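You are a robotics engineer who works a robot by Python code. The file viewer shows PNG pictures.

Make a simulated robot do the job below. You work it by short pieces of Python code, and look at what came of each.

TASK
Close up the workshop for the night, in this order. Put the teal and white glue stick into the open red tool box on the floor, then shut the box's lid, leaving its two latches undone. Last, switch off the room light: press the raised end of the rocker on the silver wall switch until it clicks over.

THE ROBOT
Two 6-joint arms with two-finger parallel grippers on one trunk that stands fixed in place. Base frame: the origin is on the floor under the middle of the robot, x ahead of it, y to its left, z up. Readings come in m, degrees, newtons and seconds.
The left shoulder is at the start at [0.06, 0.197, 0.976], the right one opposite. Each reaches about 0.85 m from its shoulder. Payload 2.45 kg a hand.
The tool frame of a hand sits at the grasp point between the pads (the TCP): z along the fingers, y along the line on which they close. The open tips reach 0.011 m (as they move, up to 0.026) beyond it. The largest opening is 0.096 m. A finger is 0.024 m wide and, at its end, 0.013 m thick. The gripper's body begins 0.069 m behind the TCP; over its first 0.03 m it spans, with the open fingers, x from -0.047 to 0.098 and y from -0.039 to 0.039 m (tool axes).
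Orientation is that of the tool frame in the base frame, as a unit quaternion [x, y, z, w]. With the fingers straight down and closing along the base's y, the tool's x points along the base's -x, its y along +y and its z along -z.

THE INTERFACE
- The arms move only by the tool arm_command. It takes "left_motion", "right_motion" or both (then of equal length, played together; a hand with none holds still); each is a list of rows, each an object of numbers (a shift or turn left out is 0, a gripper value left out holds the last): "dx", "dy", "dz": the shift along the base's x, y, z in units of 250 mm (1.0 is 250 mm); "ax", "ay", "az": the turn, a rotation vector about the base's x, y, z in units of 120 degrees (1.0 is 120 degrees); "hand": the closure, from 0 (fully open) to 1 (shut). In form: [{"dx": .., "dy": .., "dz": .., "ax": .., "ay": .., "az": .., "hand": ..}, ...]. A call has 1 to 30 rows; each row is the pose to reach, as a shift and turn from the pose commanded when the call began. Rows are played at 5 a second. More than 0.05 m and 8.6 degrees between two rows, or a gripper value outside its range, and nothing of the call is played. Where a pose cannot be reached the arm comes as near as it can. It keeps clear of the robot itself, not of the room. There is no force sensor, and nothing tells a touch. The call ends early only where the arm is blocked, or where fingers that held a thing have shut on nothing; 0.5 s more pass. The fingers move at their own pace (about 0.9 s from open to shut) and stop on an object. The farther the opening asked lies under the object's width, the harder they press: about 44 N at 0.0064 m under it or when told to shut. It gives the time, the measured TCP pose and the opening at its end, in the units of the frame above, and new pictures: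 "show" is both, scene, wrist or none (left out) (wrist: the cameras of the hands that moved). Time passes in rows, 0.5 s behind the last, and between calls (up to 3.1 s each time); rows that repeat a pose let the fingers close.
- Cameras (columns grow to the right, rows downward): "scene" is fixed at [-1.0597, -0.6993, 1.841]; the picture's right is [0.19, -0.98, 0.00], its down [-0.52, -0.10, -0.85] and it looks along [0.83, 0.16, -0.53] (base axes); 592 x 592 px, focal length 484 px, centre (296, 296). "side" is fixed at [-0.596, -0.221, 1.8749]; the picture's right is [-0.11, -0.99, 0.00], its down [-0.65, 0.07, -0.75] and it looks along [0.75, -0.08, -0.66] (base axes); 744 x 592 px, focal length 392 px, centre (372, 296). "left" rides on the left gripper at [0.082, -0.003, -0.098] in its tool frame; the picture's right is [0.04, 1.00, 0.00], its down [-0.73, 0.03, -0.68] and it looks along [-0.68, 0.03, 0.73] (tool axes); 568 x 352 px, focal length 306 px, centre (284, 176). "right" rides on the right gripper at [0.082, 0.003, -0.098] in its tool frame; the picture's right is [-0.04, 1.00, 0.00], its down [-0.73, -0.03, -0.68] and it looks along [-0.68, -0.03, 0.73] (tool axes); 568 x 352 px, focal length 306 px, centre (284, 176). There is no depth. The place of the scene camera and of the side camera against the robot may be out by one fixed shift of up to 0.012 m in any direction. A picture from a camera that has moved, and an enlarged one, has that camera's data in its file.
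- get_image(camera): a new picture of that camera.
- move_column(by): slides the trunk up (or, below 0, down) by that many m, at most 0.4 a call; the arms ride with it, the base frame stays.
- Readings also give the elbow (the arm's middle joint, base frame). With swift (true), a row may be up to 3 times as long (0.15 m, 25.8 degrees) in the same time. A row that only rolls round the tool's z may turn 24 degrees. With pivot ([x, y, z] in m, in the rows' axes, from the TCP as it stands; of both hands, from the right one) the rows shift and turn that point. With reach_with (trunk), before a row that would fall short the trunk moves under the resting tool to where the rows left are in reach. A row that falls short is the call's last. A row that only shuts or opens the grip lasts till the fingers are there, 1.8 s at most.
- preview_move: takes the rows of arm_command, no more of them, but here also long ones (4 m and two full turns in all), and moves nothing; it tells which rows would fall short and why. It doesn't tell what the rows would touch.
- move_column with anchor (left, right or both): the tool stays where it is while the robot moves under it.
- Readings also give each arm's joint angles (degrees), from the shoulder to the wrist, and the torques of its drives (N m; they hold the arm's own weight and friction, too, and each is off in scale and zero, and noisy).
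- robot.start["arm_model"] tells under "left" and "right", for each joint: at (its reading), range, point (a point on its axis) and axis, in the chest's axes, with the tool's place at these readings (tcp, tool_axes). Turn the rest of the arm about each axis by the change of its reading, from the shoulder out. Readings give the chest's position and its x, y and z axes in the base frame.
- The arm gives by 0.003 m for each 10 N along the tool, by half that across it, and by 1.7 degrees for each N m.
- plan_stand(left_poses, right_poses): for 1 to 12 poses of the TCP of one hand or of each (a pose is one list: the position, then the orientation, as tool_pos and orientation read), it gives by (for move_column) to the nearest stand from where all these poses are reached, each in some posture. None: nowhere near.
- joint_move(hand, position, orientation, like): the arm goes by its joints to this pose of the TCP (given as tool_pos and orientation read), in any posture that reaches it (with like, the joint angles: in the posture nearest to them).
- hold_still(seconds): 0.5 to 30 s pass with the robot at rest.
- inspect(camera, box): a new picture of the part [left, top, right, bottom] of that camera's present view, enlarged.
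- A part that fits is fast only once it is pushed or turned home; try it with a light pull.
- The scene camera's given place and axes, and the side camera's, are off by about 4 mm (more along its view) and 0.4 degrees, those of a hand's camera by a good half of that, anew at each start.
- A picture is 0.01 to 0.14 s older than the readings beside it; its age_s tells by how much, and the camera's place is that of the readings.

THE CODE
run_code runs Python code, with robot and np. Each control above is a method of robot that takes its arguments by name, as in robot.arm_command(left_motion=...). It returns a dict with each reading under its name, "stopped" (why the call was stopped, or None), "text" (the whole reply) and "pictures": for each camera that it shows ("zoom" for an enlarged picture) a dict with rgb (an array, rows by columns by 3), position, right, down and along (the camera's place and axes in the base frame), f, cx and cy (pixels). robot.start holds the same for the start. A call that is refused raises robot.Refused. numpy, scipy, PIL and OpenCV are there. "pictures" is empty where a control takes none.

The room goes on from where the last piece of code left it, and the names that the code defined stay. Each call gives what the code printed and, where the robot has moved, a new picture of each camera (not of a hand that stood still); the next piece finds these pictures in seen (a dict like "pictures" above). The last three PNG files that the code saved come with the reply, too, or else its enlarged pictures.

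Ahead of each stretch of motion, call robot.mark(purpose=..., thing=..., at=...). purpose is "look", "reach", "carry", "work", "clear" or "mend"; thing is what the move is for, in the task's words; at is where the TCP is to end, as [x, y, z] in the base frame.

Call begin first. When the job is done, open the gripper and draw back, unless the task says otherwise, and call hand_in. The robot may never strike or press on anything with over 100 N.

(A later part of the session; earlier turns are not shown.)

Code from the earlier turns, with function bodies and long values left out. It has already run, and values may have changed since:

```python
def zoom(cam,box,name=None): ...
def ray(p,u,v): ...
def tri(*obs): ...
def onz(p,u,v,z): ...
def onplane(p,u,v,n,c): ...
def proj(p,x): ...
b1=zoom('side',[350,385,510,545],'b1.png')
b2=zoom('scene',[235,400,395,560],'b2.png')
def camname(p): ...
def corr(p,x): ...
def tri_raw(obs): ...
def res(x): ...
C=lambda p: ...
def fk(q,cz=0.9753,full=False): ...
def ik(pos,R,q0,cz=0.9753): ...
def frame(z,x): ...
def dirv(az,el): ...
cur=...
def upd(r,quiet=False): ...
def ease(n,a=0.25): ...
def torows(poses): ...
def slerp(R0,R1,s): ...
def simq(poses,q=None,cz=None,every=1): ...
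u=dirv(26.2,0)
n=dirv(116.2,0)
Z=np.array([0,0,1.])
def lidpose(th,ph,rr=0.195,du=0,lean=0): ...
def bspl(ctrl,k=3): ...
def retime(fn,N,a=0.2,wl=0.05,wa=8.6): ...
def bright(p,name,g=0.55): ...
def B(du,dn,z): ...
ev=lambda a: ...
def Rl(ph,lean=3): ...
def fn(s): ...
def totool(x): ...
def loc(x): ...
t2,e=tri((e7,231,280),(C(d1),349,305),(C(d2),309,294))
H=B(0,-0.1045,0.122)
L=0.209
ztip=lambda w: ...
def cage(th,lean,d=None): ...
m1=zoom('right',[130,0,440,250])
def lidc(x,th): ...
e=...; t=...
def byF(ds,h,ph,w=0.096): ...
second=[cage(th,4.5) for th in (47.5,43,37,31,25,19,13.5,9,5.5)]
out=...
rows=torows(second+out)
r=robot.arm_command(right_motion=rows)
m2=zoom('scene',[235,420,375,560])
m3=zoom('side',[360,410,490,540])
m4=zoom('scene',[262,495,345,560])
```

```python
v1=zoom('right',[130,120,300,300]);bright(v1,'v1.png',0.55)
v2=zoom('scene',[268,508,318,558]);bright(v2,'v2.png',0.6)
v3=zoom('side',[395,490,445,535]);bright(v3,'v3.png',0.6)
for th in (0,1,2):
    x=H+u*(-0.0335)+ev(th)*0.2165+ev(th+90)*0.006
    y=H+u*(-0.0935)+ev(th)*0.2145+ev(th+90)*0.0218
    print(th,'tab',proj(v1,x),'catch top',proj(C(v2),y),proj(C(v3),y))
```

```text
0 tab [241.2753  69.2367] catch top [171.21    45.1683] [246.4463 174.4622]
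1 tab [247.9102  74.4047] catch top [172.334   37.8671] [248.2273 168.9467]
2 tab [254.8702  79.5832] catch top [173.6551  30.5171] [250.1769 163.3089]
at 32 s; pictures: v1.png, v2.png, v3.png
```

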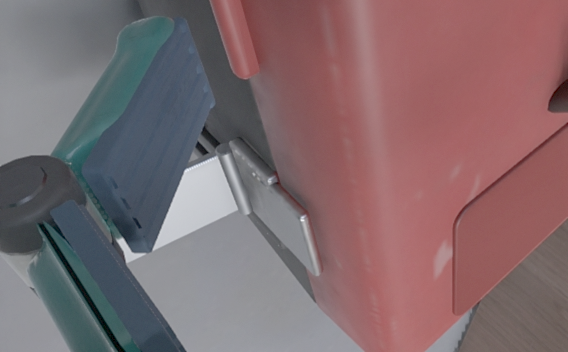

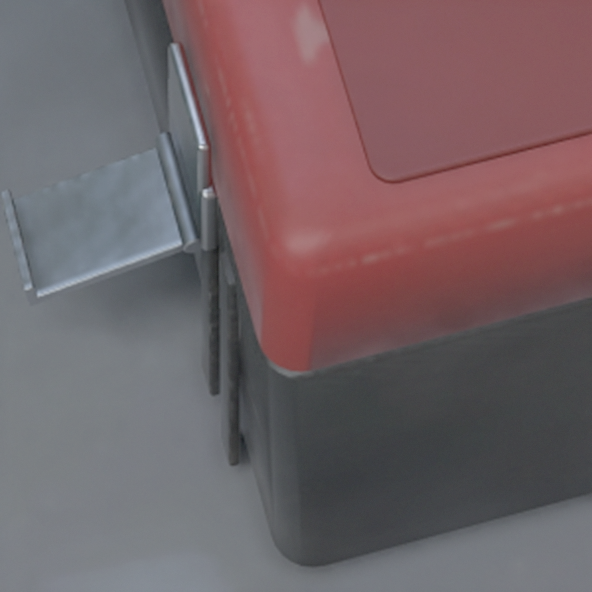

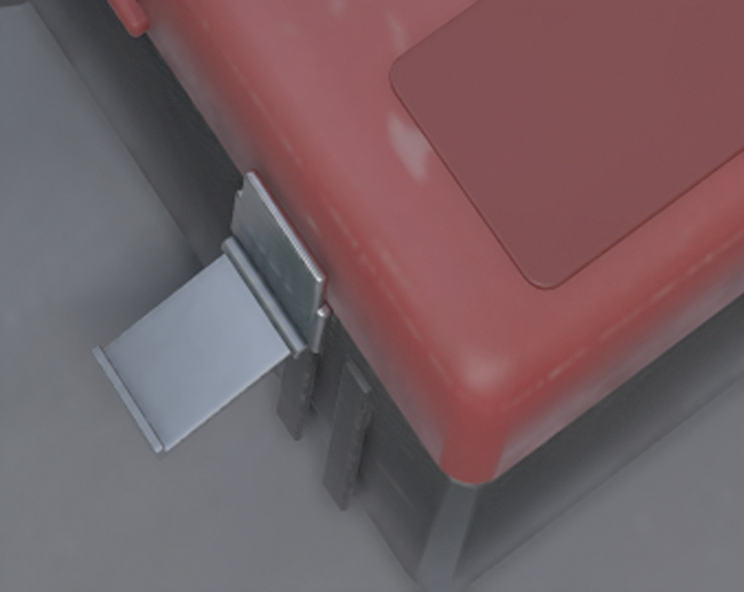

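```python
print('door casing foot',onz(C(b1),700,478,0),onz(C(b1),715,484,0))
Rs_=frame([0,-1,0],[1,0,0]);pre=np.array([0.251,-0.85,1.163-0.25])
p0=cur['p'].copy();R0=cur['R'].copy()
qa,_=ik(p0,R0,cur['q']);qb,_=ik(p0+Z*0.11-n*0.01,Rl(55,0),qa);qs,e=ik(pre,Rs_,[60,30,0,70,40,-40,40]);print(qa,qb,qs,e)
spq=bspl([qa,qb,(qb+qs)/2,qs])
def fn(s):
    p,R=fk(spq(s),cur['cz']);return p,R,float(np.interp(s,[0.3,0.85],[0.016,1]))
poses=retime(fn,25,0.2)
simq(poses,every=2);rows=torows(poses);print(robot.preview_move(right_motion=rows)['text'])
for p,R,h in poses[:8]: print('low finger',loc(p+R@np.array([0,-0.055,0.011])),'wrist',p-R[:,2]*0.2216)
print(ik(np.array([0.251,-0.915,1.163]),Rs_,qs,0.975))
```

```text
door casing foot [ 0.0005 -0.9412  0.    ] [-0.0079 -0.9565  0.    ]
[ 87.3818 118.       0.      63.7267 -16.3278 -53.5046  79.0982] [ 85.7921 106.5636   0.      87.5103 -12.2697 -67.3333  75.4415] [ 65.8919  36.6152   0.      94.2726  25.0582 -64.932   70.0313] 5.962297377040583e-14
length in rows 16.7
0 [ 0.133 -0.431 -0.003] [ 87. 117.   0.  66. -16. -55.  79.] 0.0
2 [ 0.139 -0.461  0.029] [ 86. 110.   0.  74. -13. -59.  77.] 0.0
4 [ 0.148 -0.519  0.073] [ 84. 102.   0.  80.  -9. -62.  76.] 0.0
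6 [ 0.159 -0.58   0.12 ] [ 82.  95.   0.  84.  -5. -64.  75.] 0.0
8 [ 0.172 -0.637  0.172] [ 80.  87.   0.  86.  -2. -65.  74.] 0.0
10 [ 0.186 -0.689  0.229] [ 78.  80.   0.  88.   2. -65.  74.] 0.0
12 [ 0.201 -0.735  0.291] [ 76.  73.   0.  90.   6. -66.  73.] 0.0
14 [ 0.215 -0.773  0.357] [ 74.  66.   0.  91.   9. -66.  72.] 0.0
16 [ 0.228 -0.805  0.428] [ 72.  59.   0.  92.  13. -66.  72.] 0.0
18 [ 0.239 -0.828  0.502] [ 70.  52.   0.  93.  17. -65.  71.] 0.0
20 [ 0.247 -0.843  0.577] [ 68.  45.   0.  93.  21. -65.  71.] 0.0
22 [ 0.25  -0.849  0.639] [ 67.  39.   0.  94.  24. -65.  70.] 0.0
24 [ 0.251 -0.85   0.663] [ 66.  37.   0.  94.  25. -65.  70.] 0.0
25 rows, max step 0.2048 9.26
every row is in reach
low finger [-0.0049  0.1313 -0.0428] wrist [ 0.0753 -0.3224  0.1812]
low finger [-0.0074  0.1207 -0.0291] wrist [ 0.0782 -0.3287  0.1935]
low finger [-0.014   0.0998 -0.012 ] wrist [ 0.0828 -0.3428  0.2082]
low finger [-0.0231  0.0718  0.0075] wrist [ 0.089  -0.3621  0.224 ]
low finger [-0.0331  0.0403  0.0287] wrist [ 0.0963 -0.384   0.2405]
low finger [-0.0426  0.0082  0.0507] wrist [ 0.1041 -0.4061  0.2571]
low finger [-0.0514 -0.0234  0.0736] wrist [ 0.1124 -0.4277  0.274 ]
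low finger [-0.0592 -0.0543  0.0977] wrist [ 0.1211 -0.4486  0.2915]
(array([ 64.5729,  22.6121,   0.    ,  64.5235,  53.3447, -30.1813,  31.424 ]), np.float64(4.1634608597163246e-12))
at 32 s; pictures: scene, side
```

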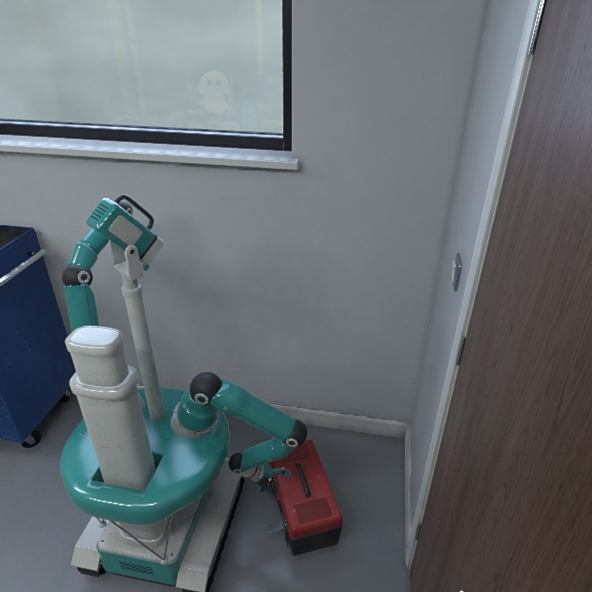

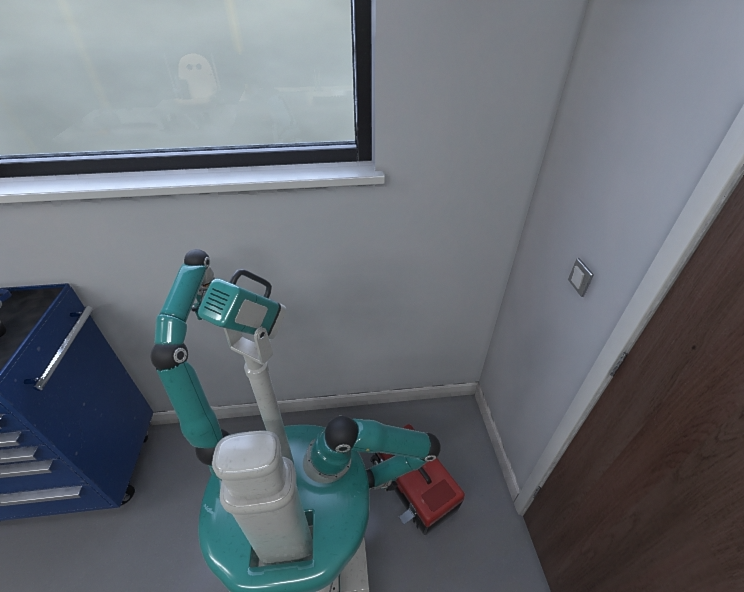

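```python
cz=cur['cz']
qa,_=ik(p0,R0,cur['q'],cz);qb,_=ik(p0+Z*0.12-n*0.005,Rl(55,0),qa,cz);qs,e=ik(pre,Rs_,[60,30,0,70,40,-40,40],cz);print(qa,qb,qs,e)
spq=bspl([qa,qb,(qb+qs)/2,qs])
poses=retime(fn,24,0.2)
simq(poses,every=2);rows=torows(poses);print(robot.preview_move(right_motion=rows)['text'])
for p,R,h in poses[:9]: print('low finger',loc(p+R@np.array([0,-0.055,0.011])),'wrist',p-R[:,2]*0.2216)
```

```text
[ 88.2364  93.1114   0.     120.3001 -15.7262 -93.423   70.1455] [ 84.2872  70.8764   0.     146.616  -10.1098 -90.4421  71.4978] [ 60.7218  11.7456   0.      84.8986  46.5305 -39.2701  39.8384] 3.342647240916086e-14
length in rows 18.0
0 [ 0.133 -0.421  0.208] [ 88.  92.   0. 122. -15. -93.  70.] 0.0
2 [ 0.134 -0.454  0.248] [ 86.  82.   0. 129. -11. -90.  70.] 0.0
4 [ 0.138 -0.524  0.293] [ 82.  70.   0. 130.  -4. -85.  67.] 0.0
6 [ 0.147 -0.598  0.339] [ 79.  61.   0. 127.   3. -79.  64.] 0.0
8 [ 0.159 -0.666  0.393] [ 77.  53.   0. 122.   9. -73.  60.] 0.0
10 [ 0.175 -0.725  0.456] [ 74.  45.   0. 117.  15. -67.  57.] 0.0
12 [ 0.192 -0.774  0.527] [ 71.  39.   0. 112.  21. -62.  54.] 0.0
14 [ 0.209 -0.811  0.604] [ 69.  32.   0. 106.  27. -57.  51.] 0.0
16 [ 0.224 -0.837  0.686] [ 67.  26.   0. 100.  33. -52.  48.] 0.0
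18 [ 0.238 -0.851  0.772] [ 64.  21.   0.  94.  38. -47.  45.] 0.0
20 [ 0.247 -0.854  0.854] [ 62.  15.   0.  89.  43. -42.  42.] 0.0
22 [ 0.251 -0.851  0.906] [ 61.  12.   0.  85.  46. -40.  40.] 0.0
23 [ 0.251 -0.85   0.913] [ 61.  12.   0.  85.  47. -39.  40.] 0.0
24 rows, max step 0.0438 4.37
every row is in reach
low finger [-0.0013  0.1335  0.1629] wrist [ 0.0677 -0.2869  0.3718]
low finger [-0.0058  0.1248  0.1813] wrist [ 0.0708 -0.2985  0.3919]
low finger [-0.0172  0.1043  0.2039] wrist [ 0.0767 -0.319   0.4145]
low finger [-0.0335  0.0736  0.2261] wrist [ 0.0849 -0.3452  0.4337]
low finger [-0.051   0.0376  0.2476] wrist [ 0.0948 -0.3733  0.4494]
low finger [-0.0671  0.0006  0.2696] wrist [ 0.1056 -0.4009  0.4637]
low finger [-0.0811 -0.036   0.2929] wrist [ 0.117  -0.4278  0.4781]
low finger [-0.093  -0.0718  0.3183] wrist [ 0.129  -0.4539  0.4937]
low finger [-0.1027 -0.1062  0.3458] wrist [ 0.1414 -0.479   0.511 ]
at 32 s; pictures: scene, side
```

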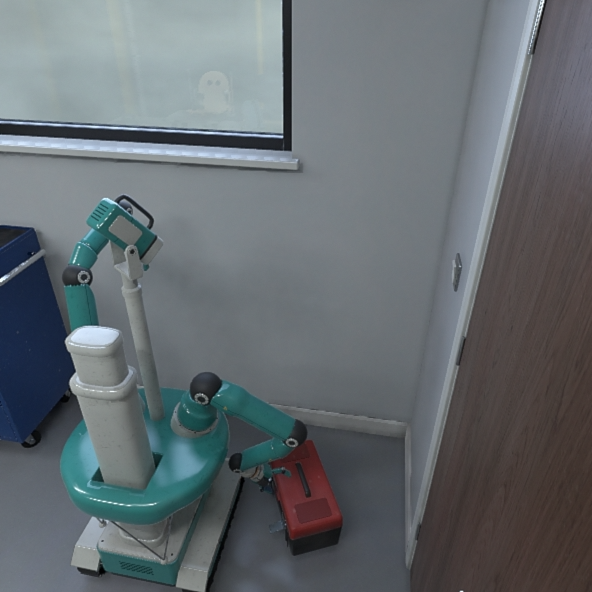

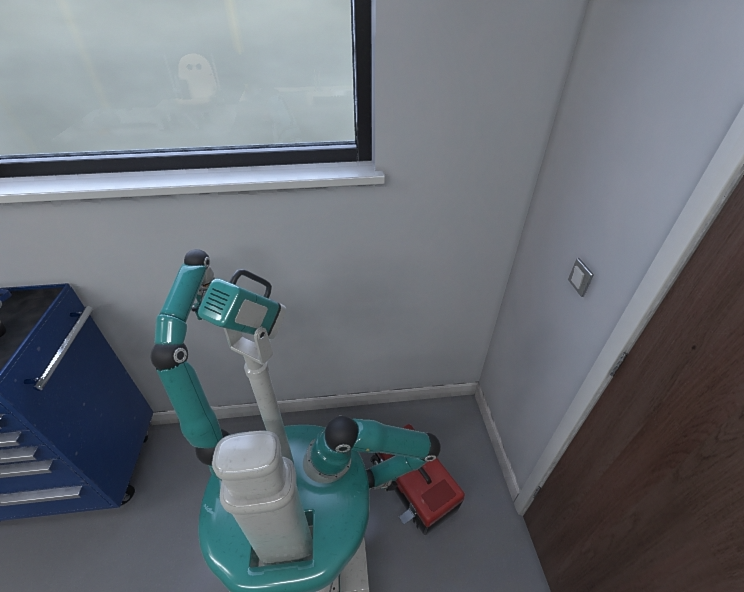

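```python
qb=qa+2.2*(ik(p0+Z*0.06+n*0.005,Rl(51,0),qa,cz)[0]-qa)
spq=bspl([qa,qb,(qb+qs)/2,qs])
poses=retime(fn,24,0.2);rows=torows(poses);pv=robot.preview_move(right_motion=rows)['text'];print(pv)
lf=[loc(p+R@np.array([0,-0.055,0.011])) for p,R,h in poses[:6]];print(lf, min(p[1] for p,R,h in poses))
if pv.startswith('every row') and min(p[1] for p,R,h in poses)>-0.865:
    robot.mark(purpose='reach',thing='rocker on the silver wall switch',at=[0.251,-0.85,1.163])
    r=robot.arm_command(right_motion=rows);upd(r)
    if r['stopped'] is None and np.linalg.norm(cur['p']-pre)<0.01:
        r=robot.move_column(by=0.25);upd(r)
        w1=zoom('right',[170,0,400,142],'w1.png');w2=zoom('side',[535,235,615,315],'w2.png');w3=zoom('scene',[405,232,480,307],'w3.png')
```

```text
length in rows 18.0
24 rows, max step 0.044 4.88
every row is in reach
[array([-0.0009,  0.1355,  0.1633]), array([-0.0046,  0.1319,  0.1838]), array([-0.0162,  0.116 ,  0.2099]), array([-0.0343,  0.0872,  0.2341]), array([-0.0539,  0.0517,  0.2559]), array([-0.0717,  0.0146,  0.2772])] -0.8536256432738554
t 36.9 stopped None p [ 0.2522 -0.849   0.9142] z [ 0.0014 -1.     -0.    ] x [ 1.      0.0014 -0.0014] w 0.0002 q [ 60.5  11.5   0.   84.8  47.1 -39.2  39.1] tau [-1.52, -16.16, -0.47, -8.39, -0.89, -0.99, 0.09] cz 0.725
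t 40.5 stopped None p [ 0.2521 -0.8479  1.1632] z [-0.0014 -1.      0.    ] x [ 1.     -0.0014 -0.0014] w 0.0002 q [ 60.5  11.6   0.   84.9  47.  -39.3  39.3] tau [-1.8, -16.63, -0.42, -8.48, -0.72, -0.86, 0.0] cz 0.9744
at 40 s; pictures: scene, right, left, side, w1.png, w2.png, w3.png
```

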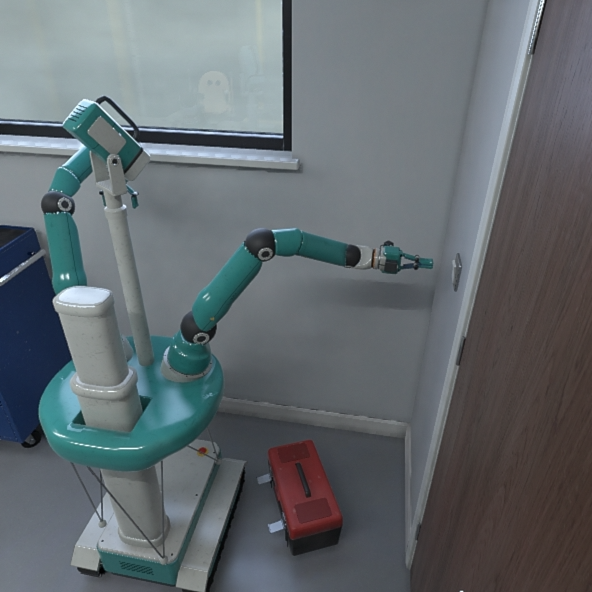

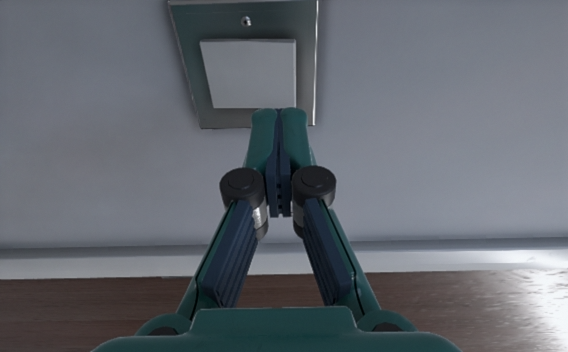

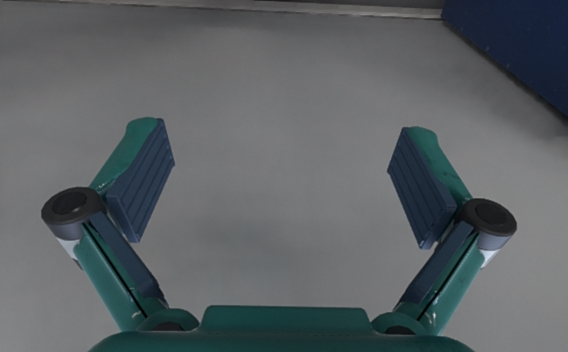

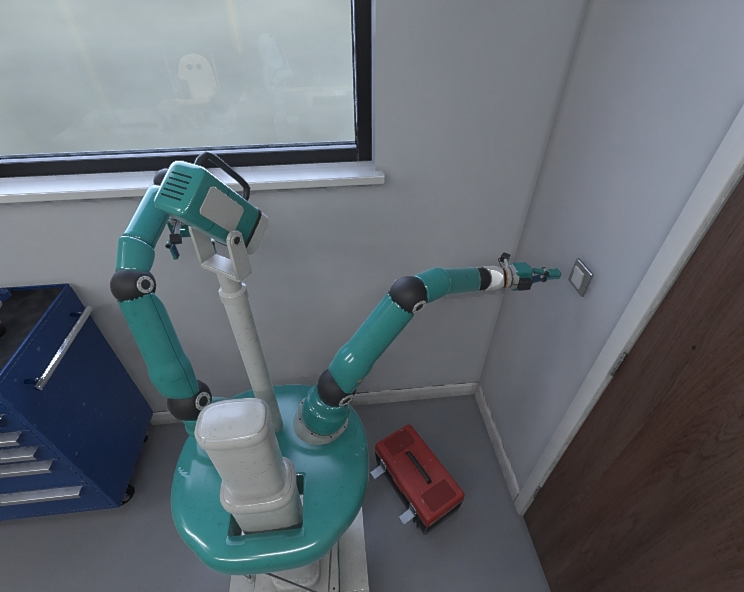

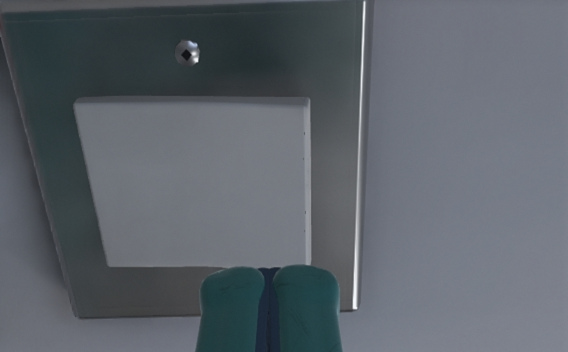

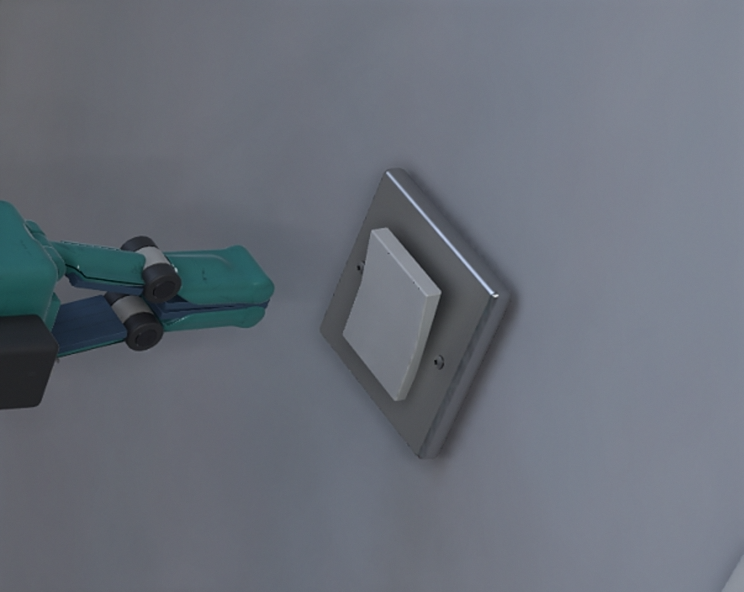

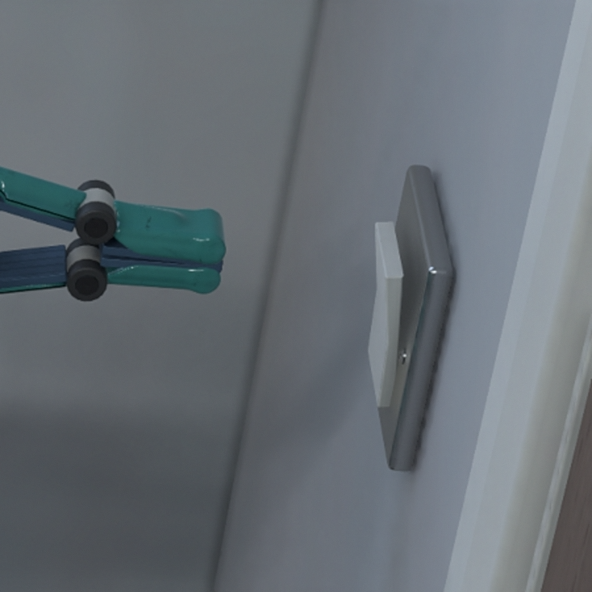

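```python
print('tip near corner',tri((C(w2),267,305),(C(w3),222,266)),'model',cur['p']+cur['R']@np.array([-0.012,0,0.026]))
print('top near',tri((C(w2),427,296),(C(w3),387,279)),tri((C(w2),427,296),(C(w3),387,279),(w1,305,268)))
print('top far',tri((C(w2),372,231),(C(w3),376,224)),tri((C(w2),372,231),(C(w3),376,224),(w1,304,106)))
print('bot near',tri((C(w2),396,401),(C(w3),378,406)),tri((C(w2),396,401),(C(w3),378,406),(w1,107,266)))
print('bot far',tri((C(w2),343,335),(C(w3),369,350)),tri((C(w2),343,335),(C(w3),369,350),(w1,74,104)))
print(proj(w1,cur['p']+cur['R']@np.array([0.012,0,0.026])))
```

```text
tip near corner (array([ 0.2416, -0.8736,  1.1613]), [0.0006, 0.0006]) model [ 0.2401 -0.8739  1.1632]
top near (array([ 0.2301, -0.9311,  1.1688]), [0.0002, 0.0002]) (array([ 0.2294, -0.9308,  1.1691]), [0.0004, 0.0002, 0.0003])
top far (array([ 0.2729, -0.9307,  1.169 ]), [0.0001, 0.0001]) (array([ 0.272 , -0.9303,  1.1695]), [0.0003, 0.0002, 0.0002])
bot near (array([ 0.2286, -0.9368,  1.1159]), [0.0002, 0.0002]) (array([ 0.2289, -0.9368,  1.115 ]), [0.0005, 0.0008, 0.0012])
bot far (array([ 0.2726, -0.9372,  1.115 ]), [0.0003, 0.0003]) (array([ 0.2723, -0.9371,  1.1149]), [0.0001, 0.0005, 0.0006])
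[277.7008 261.3109]
at 40 s; pictures: none, as the robot has not moved
```

```python
p0=cur['p'].copy();pe=np.array([0.251,-0.9132,1.1625])
poses=[]
for y in (-0.855,-0.871,-0.888,-0.899,-0.9045,-0.908,-0.911,-0.9132):
    s=min(1,(y-p0[1])/(-0.899-p0[1]));p=p0+(pe-p0)*s;p[1]=y;poses.append((p,cur['R'],None))
rows=torows(poses)
robot.mark(purpose='work',thing='rocker on the silver wall switch',at=pe.tolist())
r=robot.arm_command(right_motion=rows);upd(r)
w4=zoom('side',[535,235,615,315],'w2.png');w5=zoom('scene',[405,232,480,307],'w3.png')
```

```text
8 rows, max step 0.017 0
t 42.3 stopped None p [ 0.2502 -0.9092  1.1622] z [-0.0014 -1.     -0.0057] x [ 1.     -0.0014 -0.0014] w 0.0002 q [ 64.4  21.9   0.   65.6  53.5 -30.5  31.3] tau [-1.63, -19.15, -0.58, -10.06, -1.01, -0.64, -0.02] cz 0.9741
at 42 s; pictures: scene, right, side, w2.png, w3.png
```

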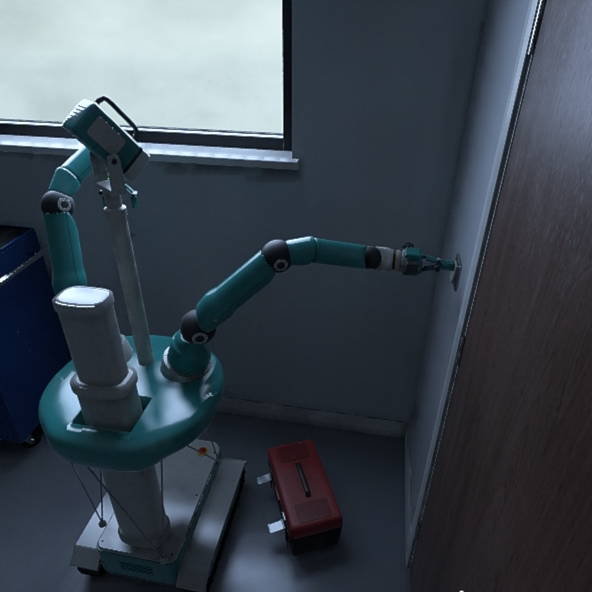

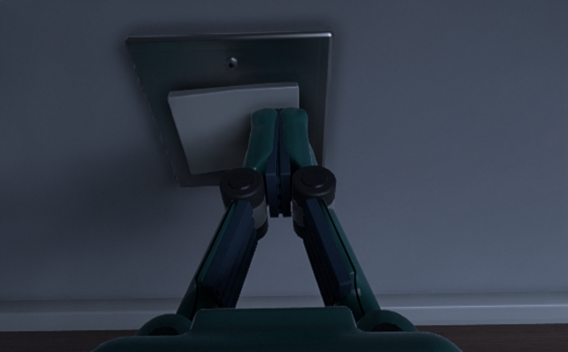

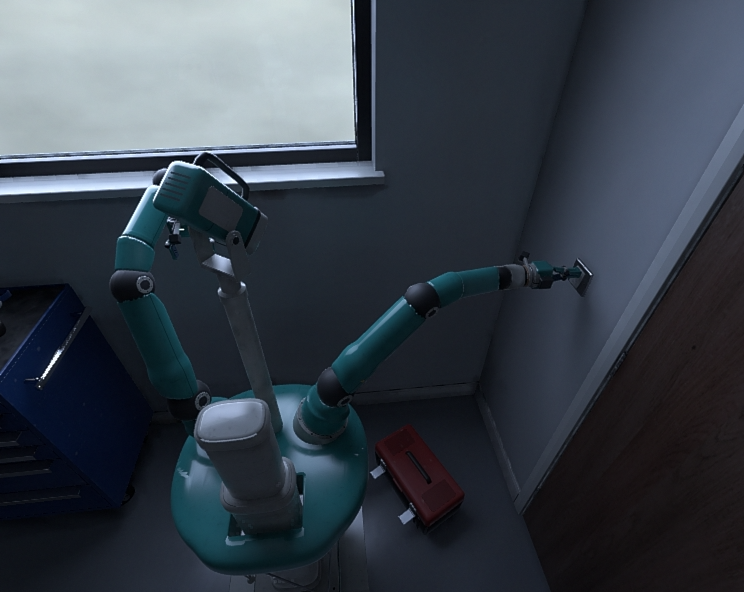

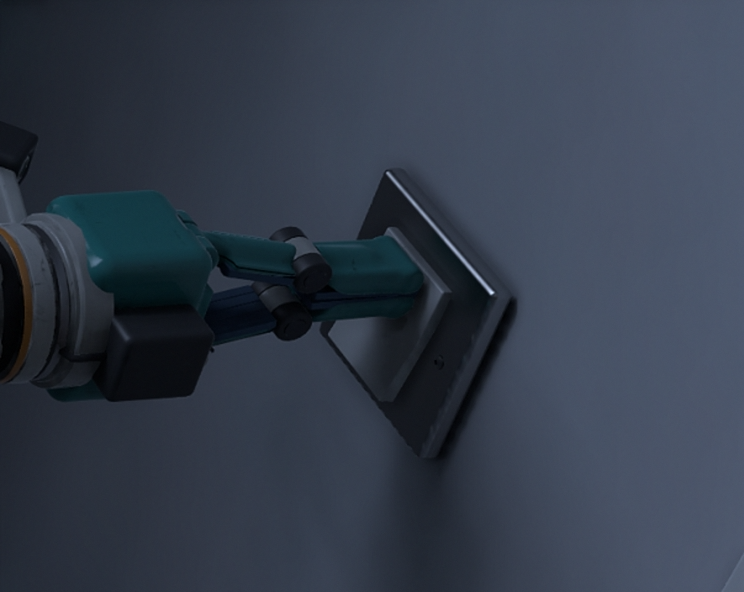

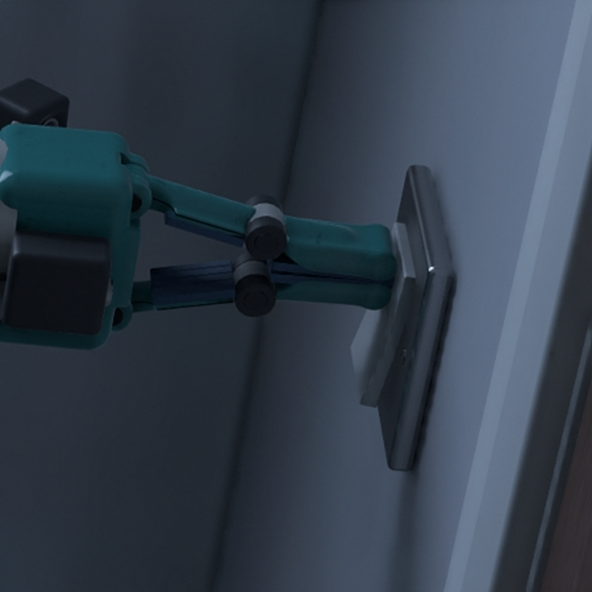

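```python
p0=cur['p'].copy();pe=p0+[0,0.14,0]
poses=[(p0+(pe-p0)*s,cur['R'],h) for s,h in zip(ease(7,0.4),(1,1,0.8,0.6,0.4,0.2,0))]
rows=torows(poses)
robot.mark(purpose='clear',thing='rocker on the silver wall switch',at=pe.tolist())
r=robot.arm_command(right_motion=rows);upd(r)
z1=zoom('scene',[427,242,487,302]);bright(z1,'z1.png',0.7)
z2=zoom('side',[360,410,490,540]);bright(z2,'z2.png',0.6)
z3=zoom('scene',[235,420,375,560]);bright(z3,'z3.png',0.6)
```

```text
7 rows, max step 0.0282 0
t 44.0 stopped None p [ 0.251  -0.7734  1.1633] z [ 0.0042 -1.      0.0042] x [1.     0.0042 0.0042] w 0.096 q [ 54.8   1.4   0.  102.8  45.6 -48.7  42.5] tau [-1.61, -13.01, -0.28, -8.04, -0.82, -0.94, 0.06] cz 0.9743
at 44 s; pictures: scene, right, side, z1.png, z2.png, z3.png
```

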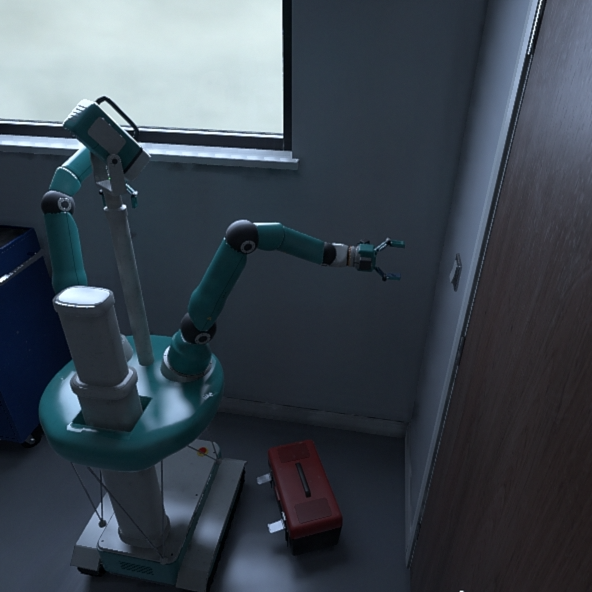

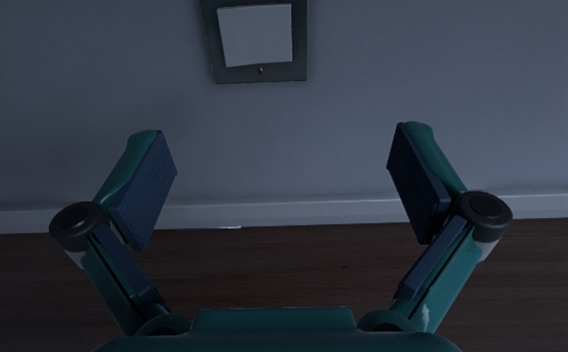

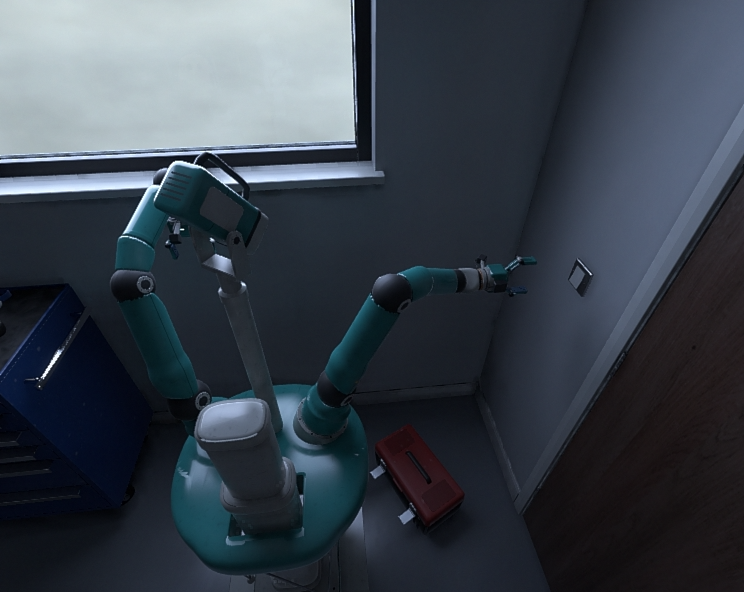

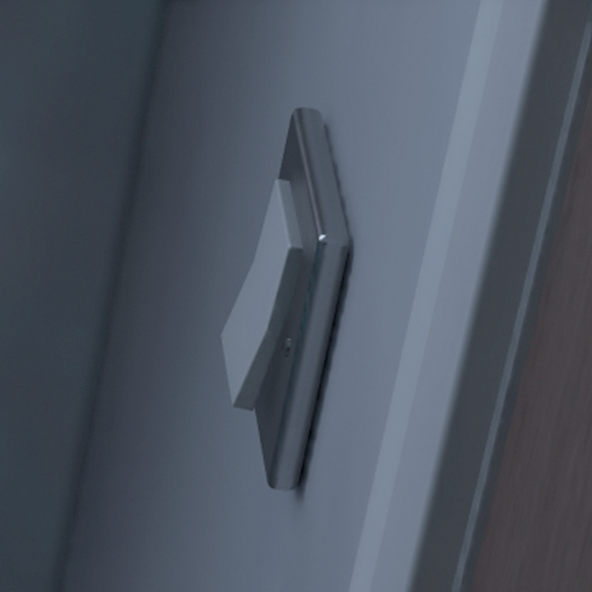

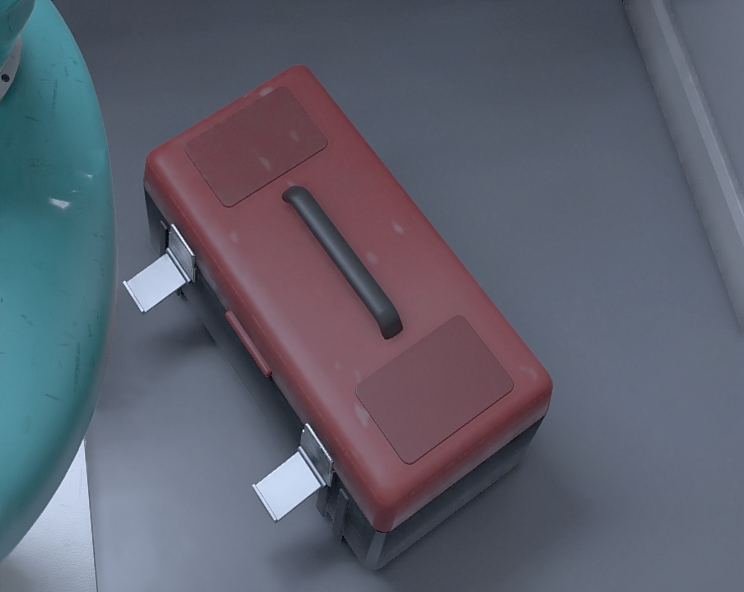

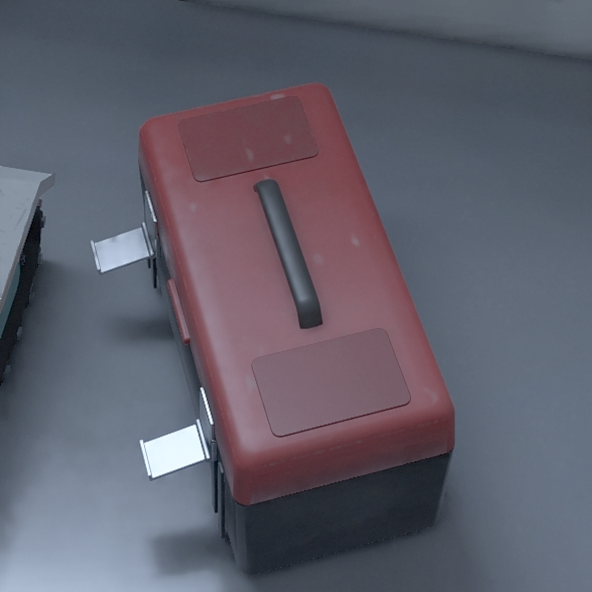

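Request:
hand_in()

```text
Handed in.
```

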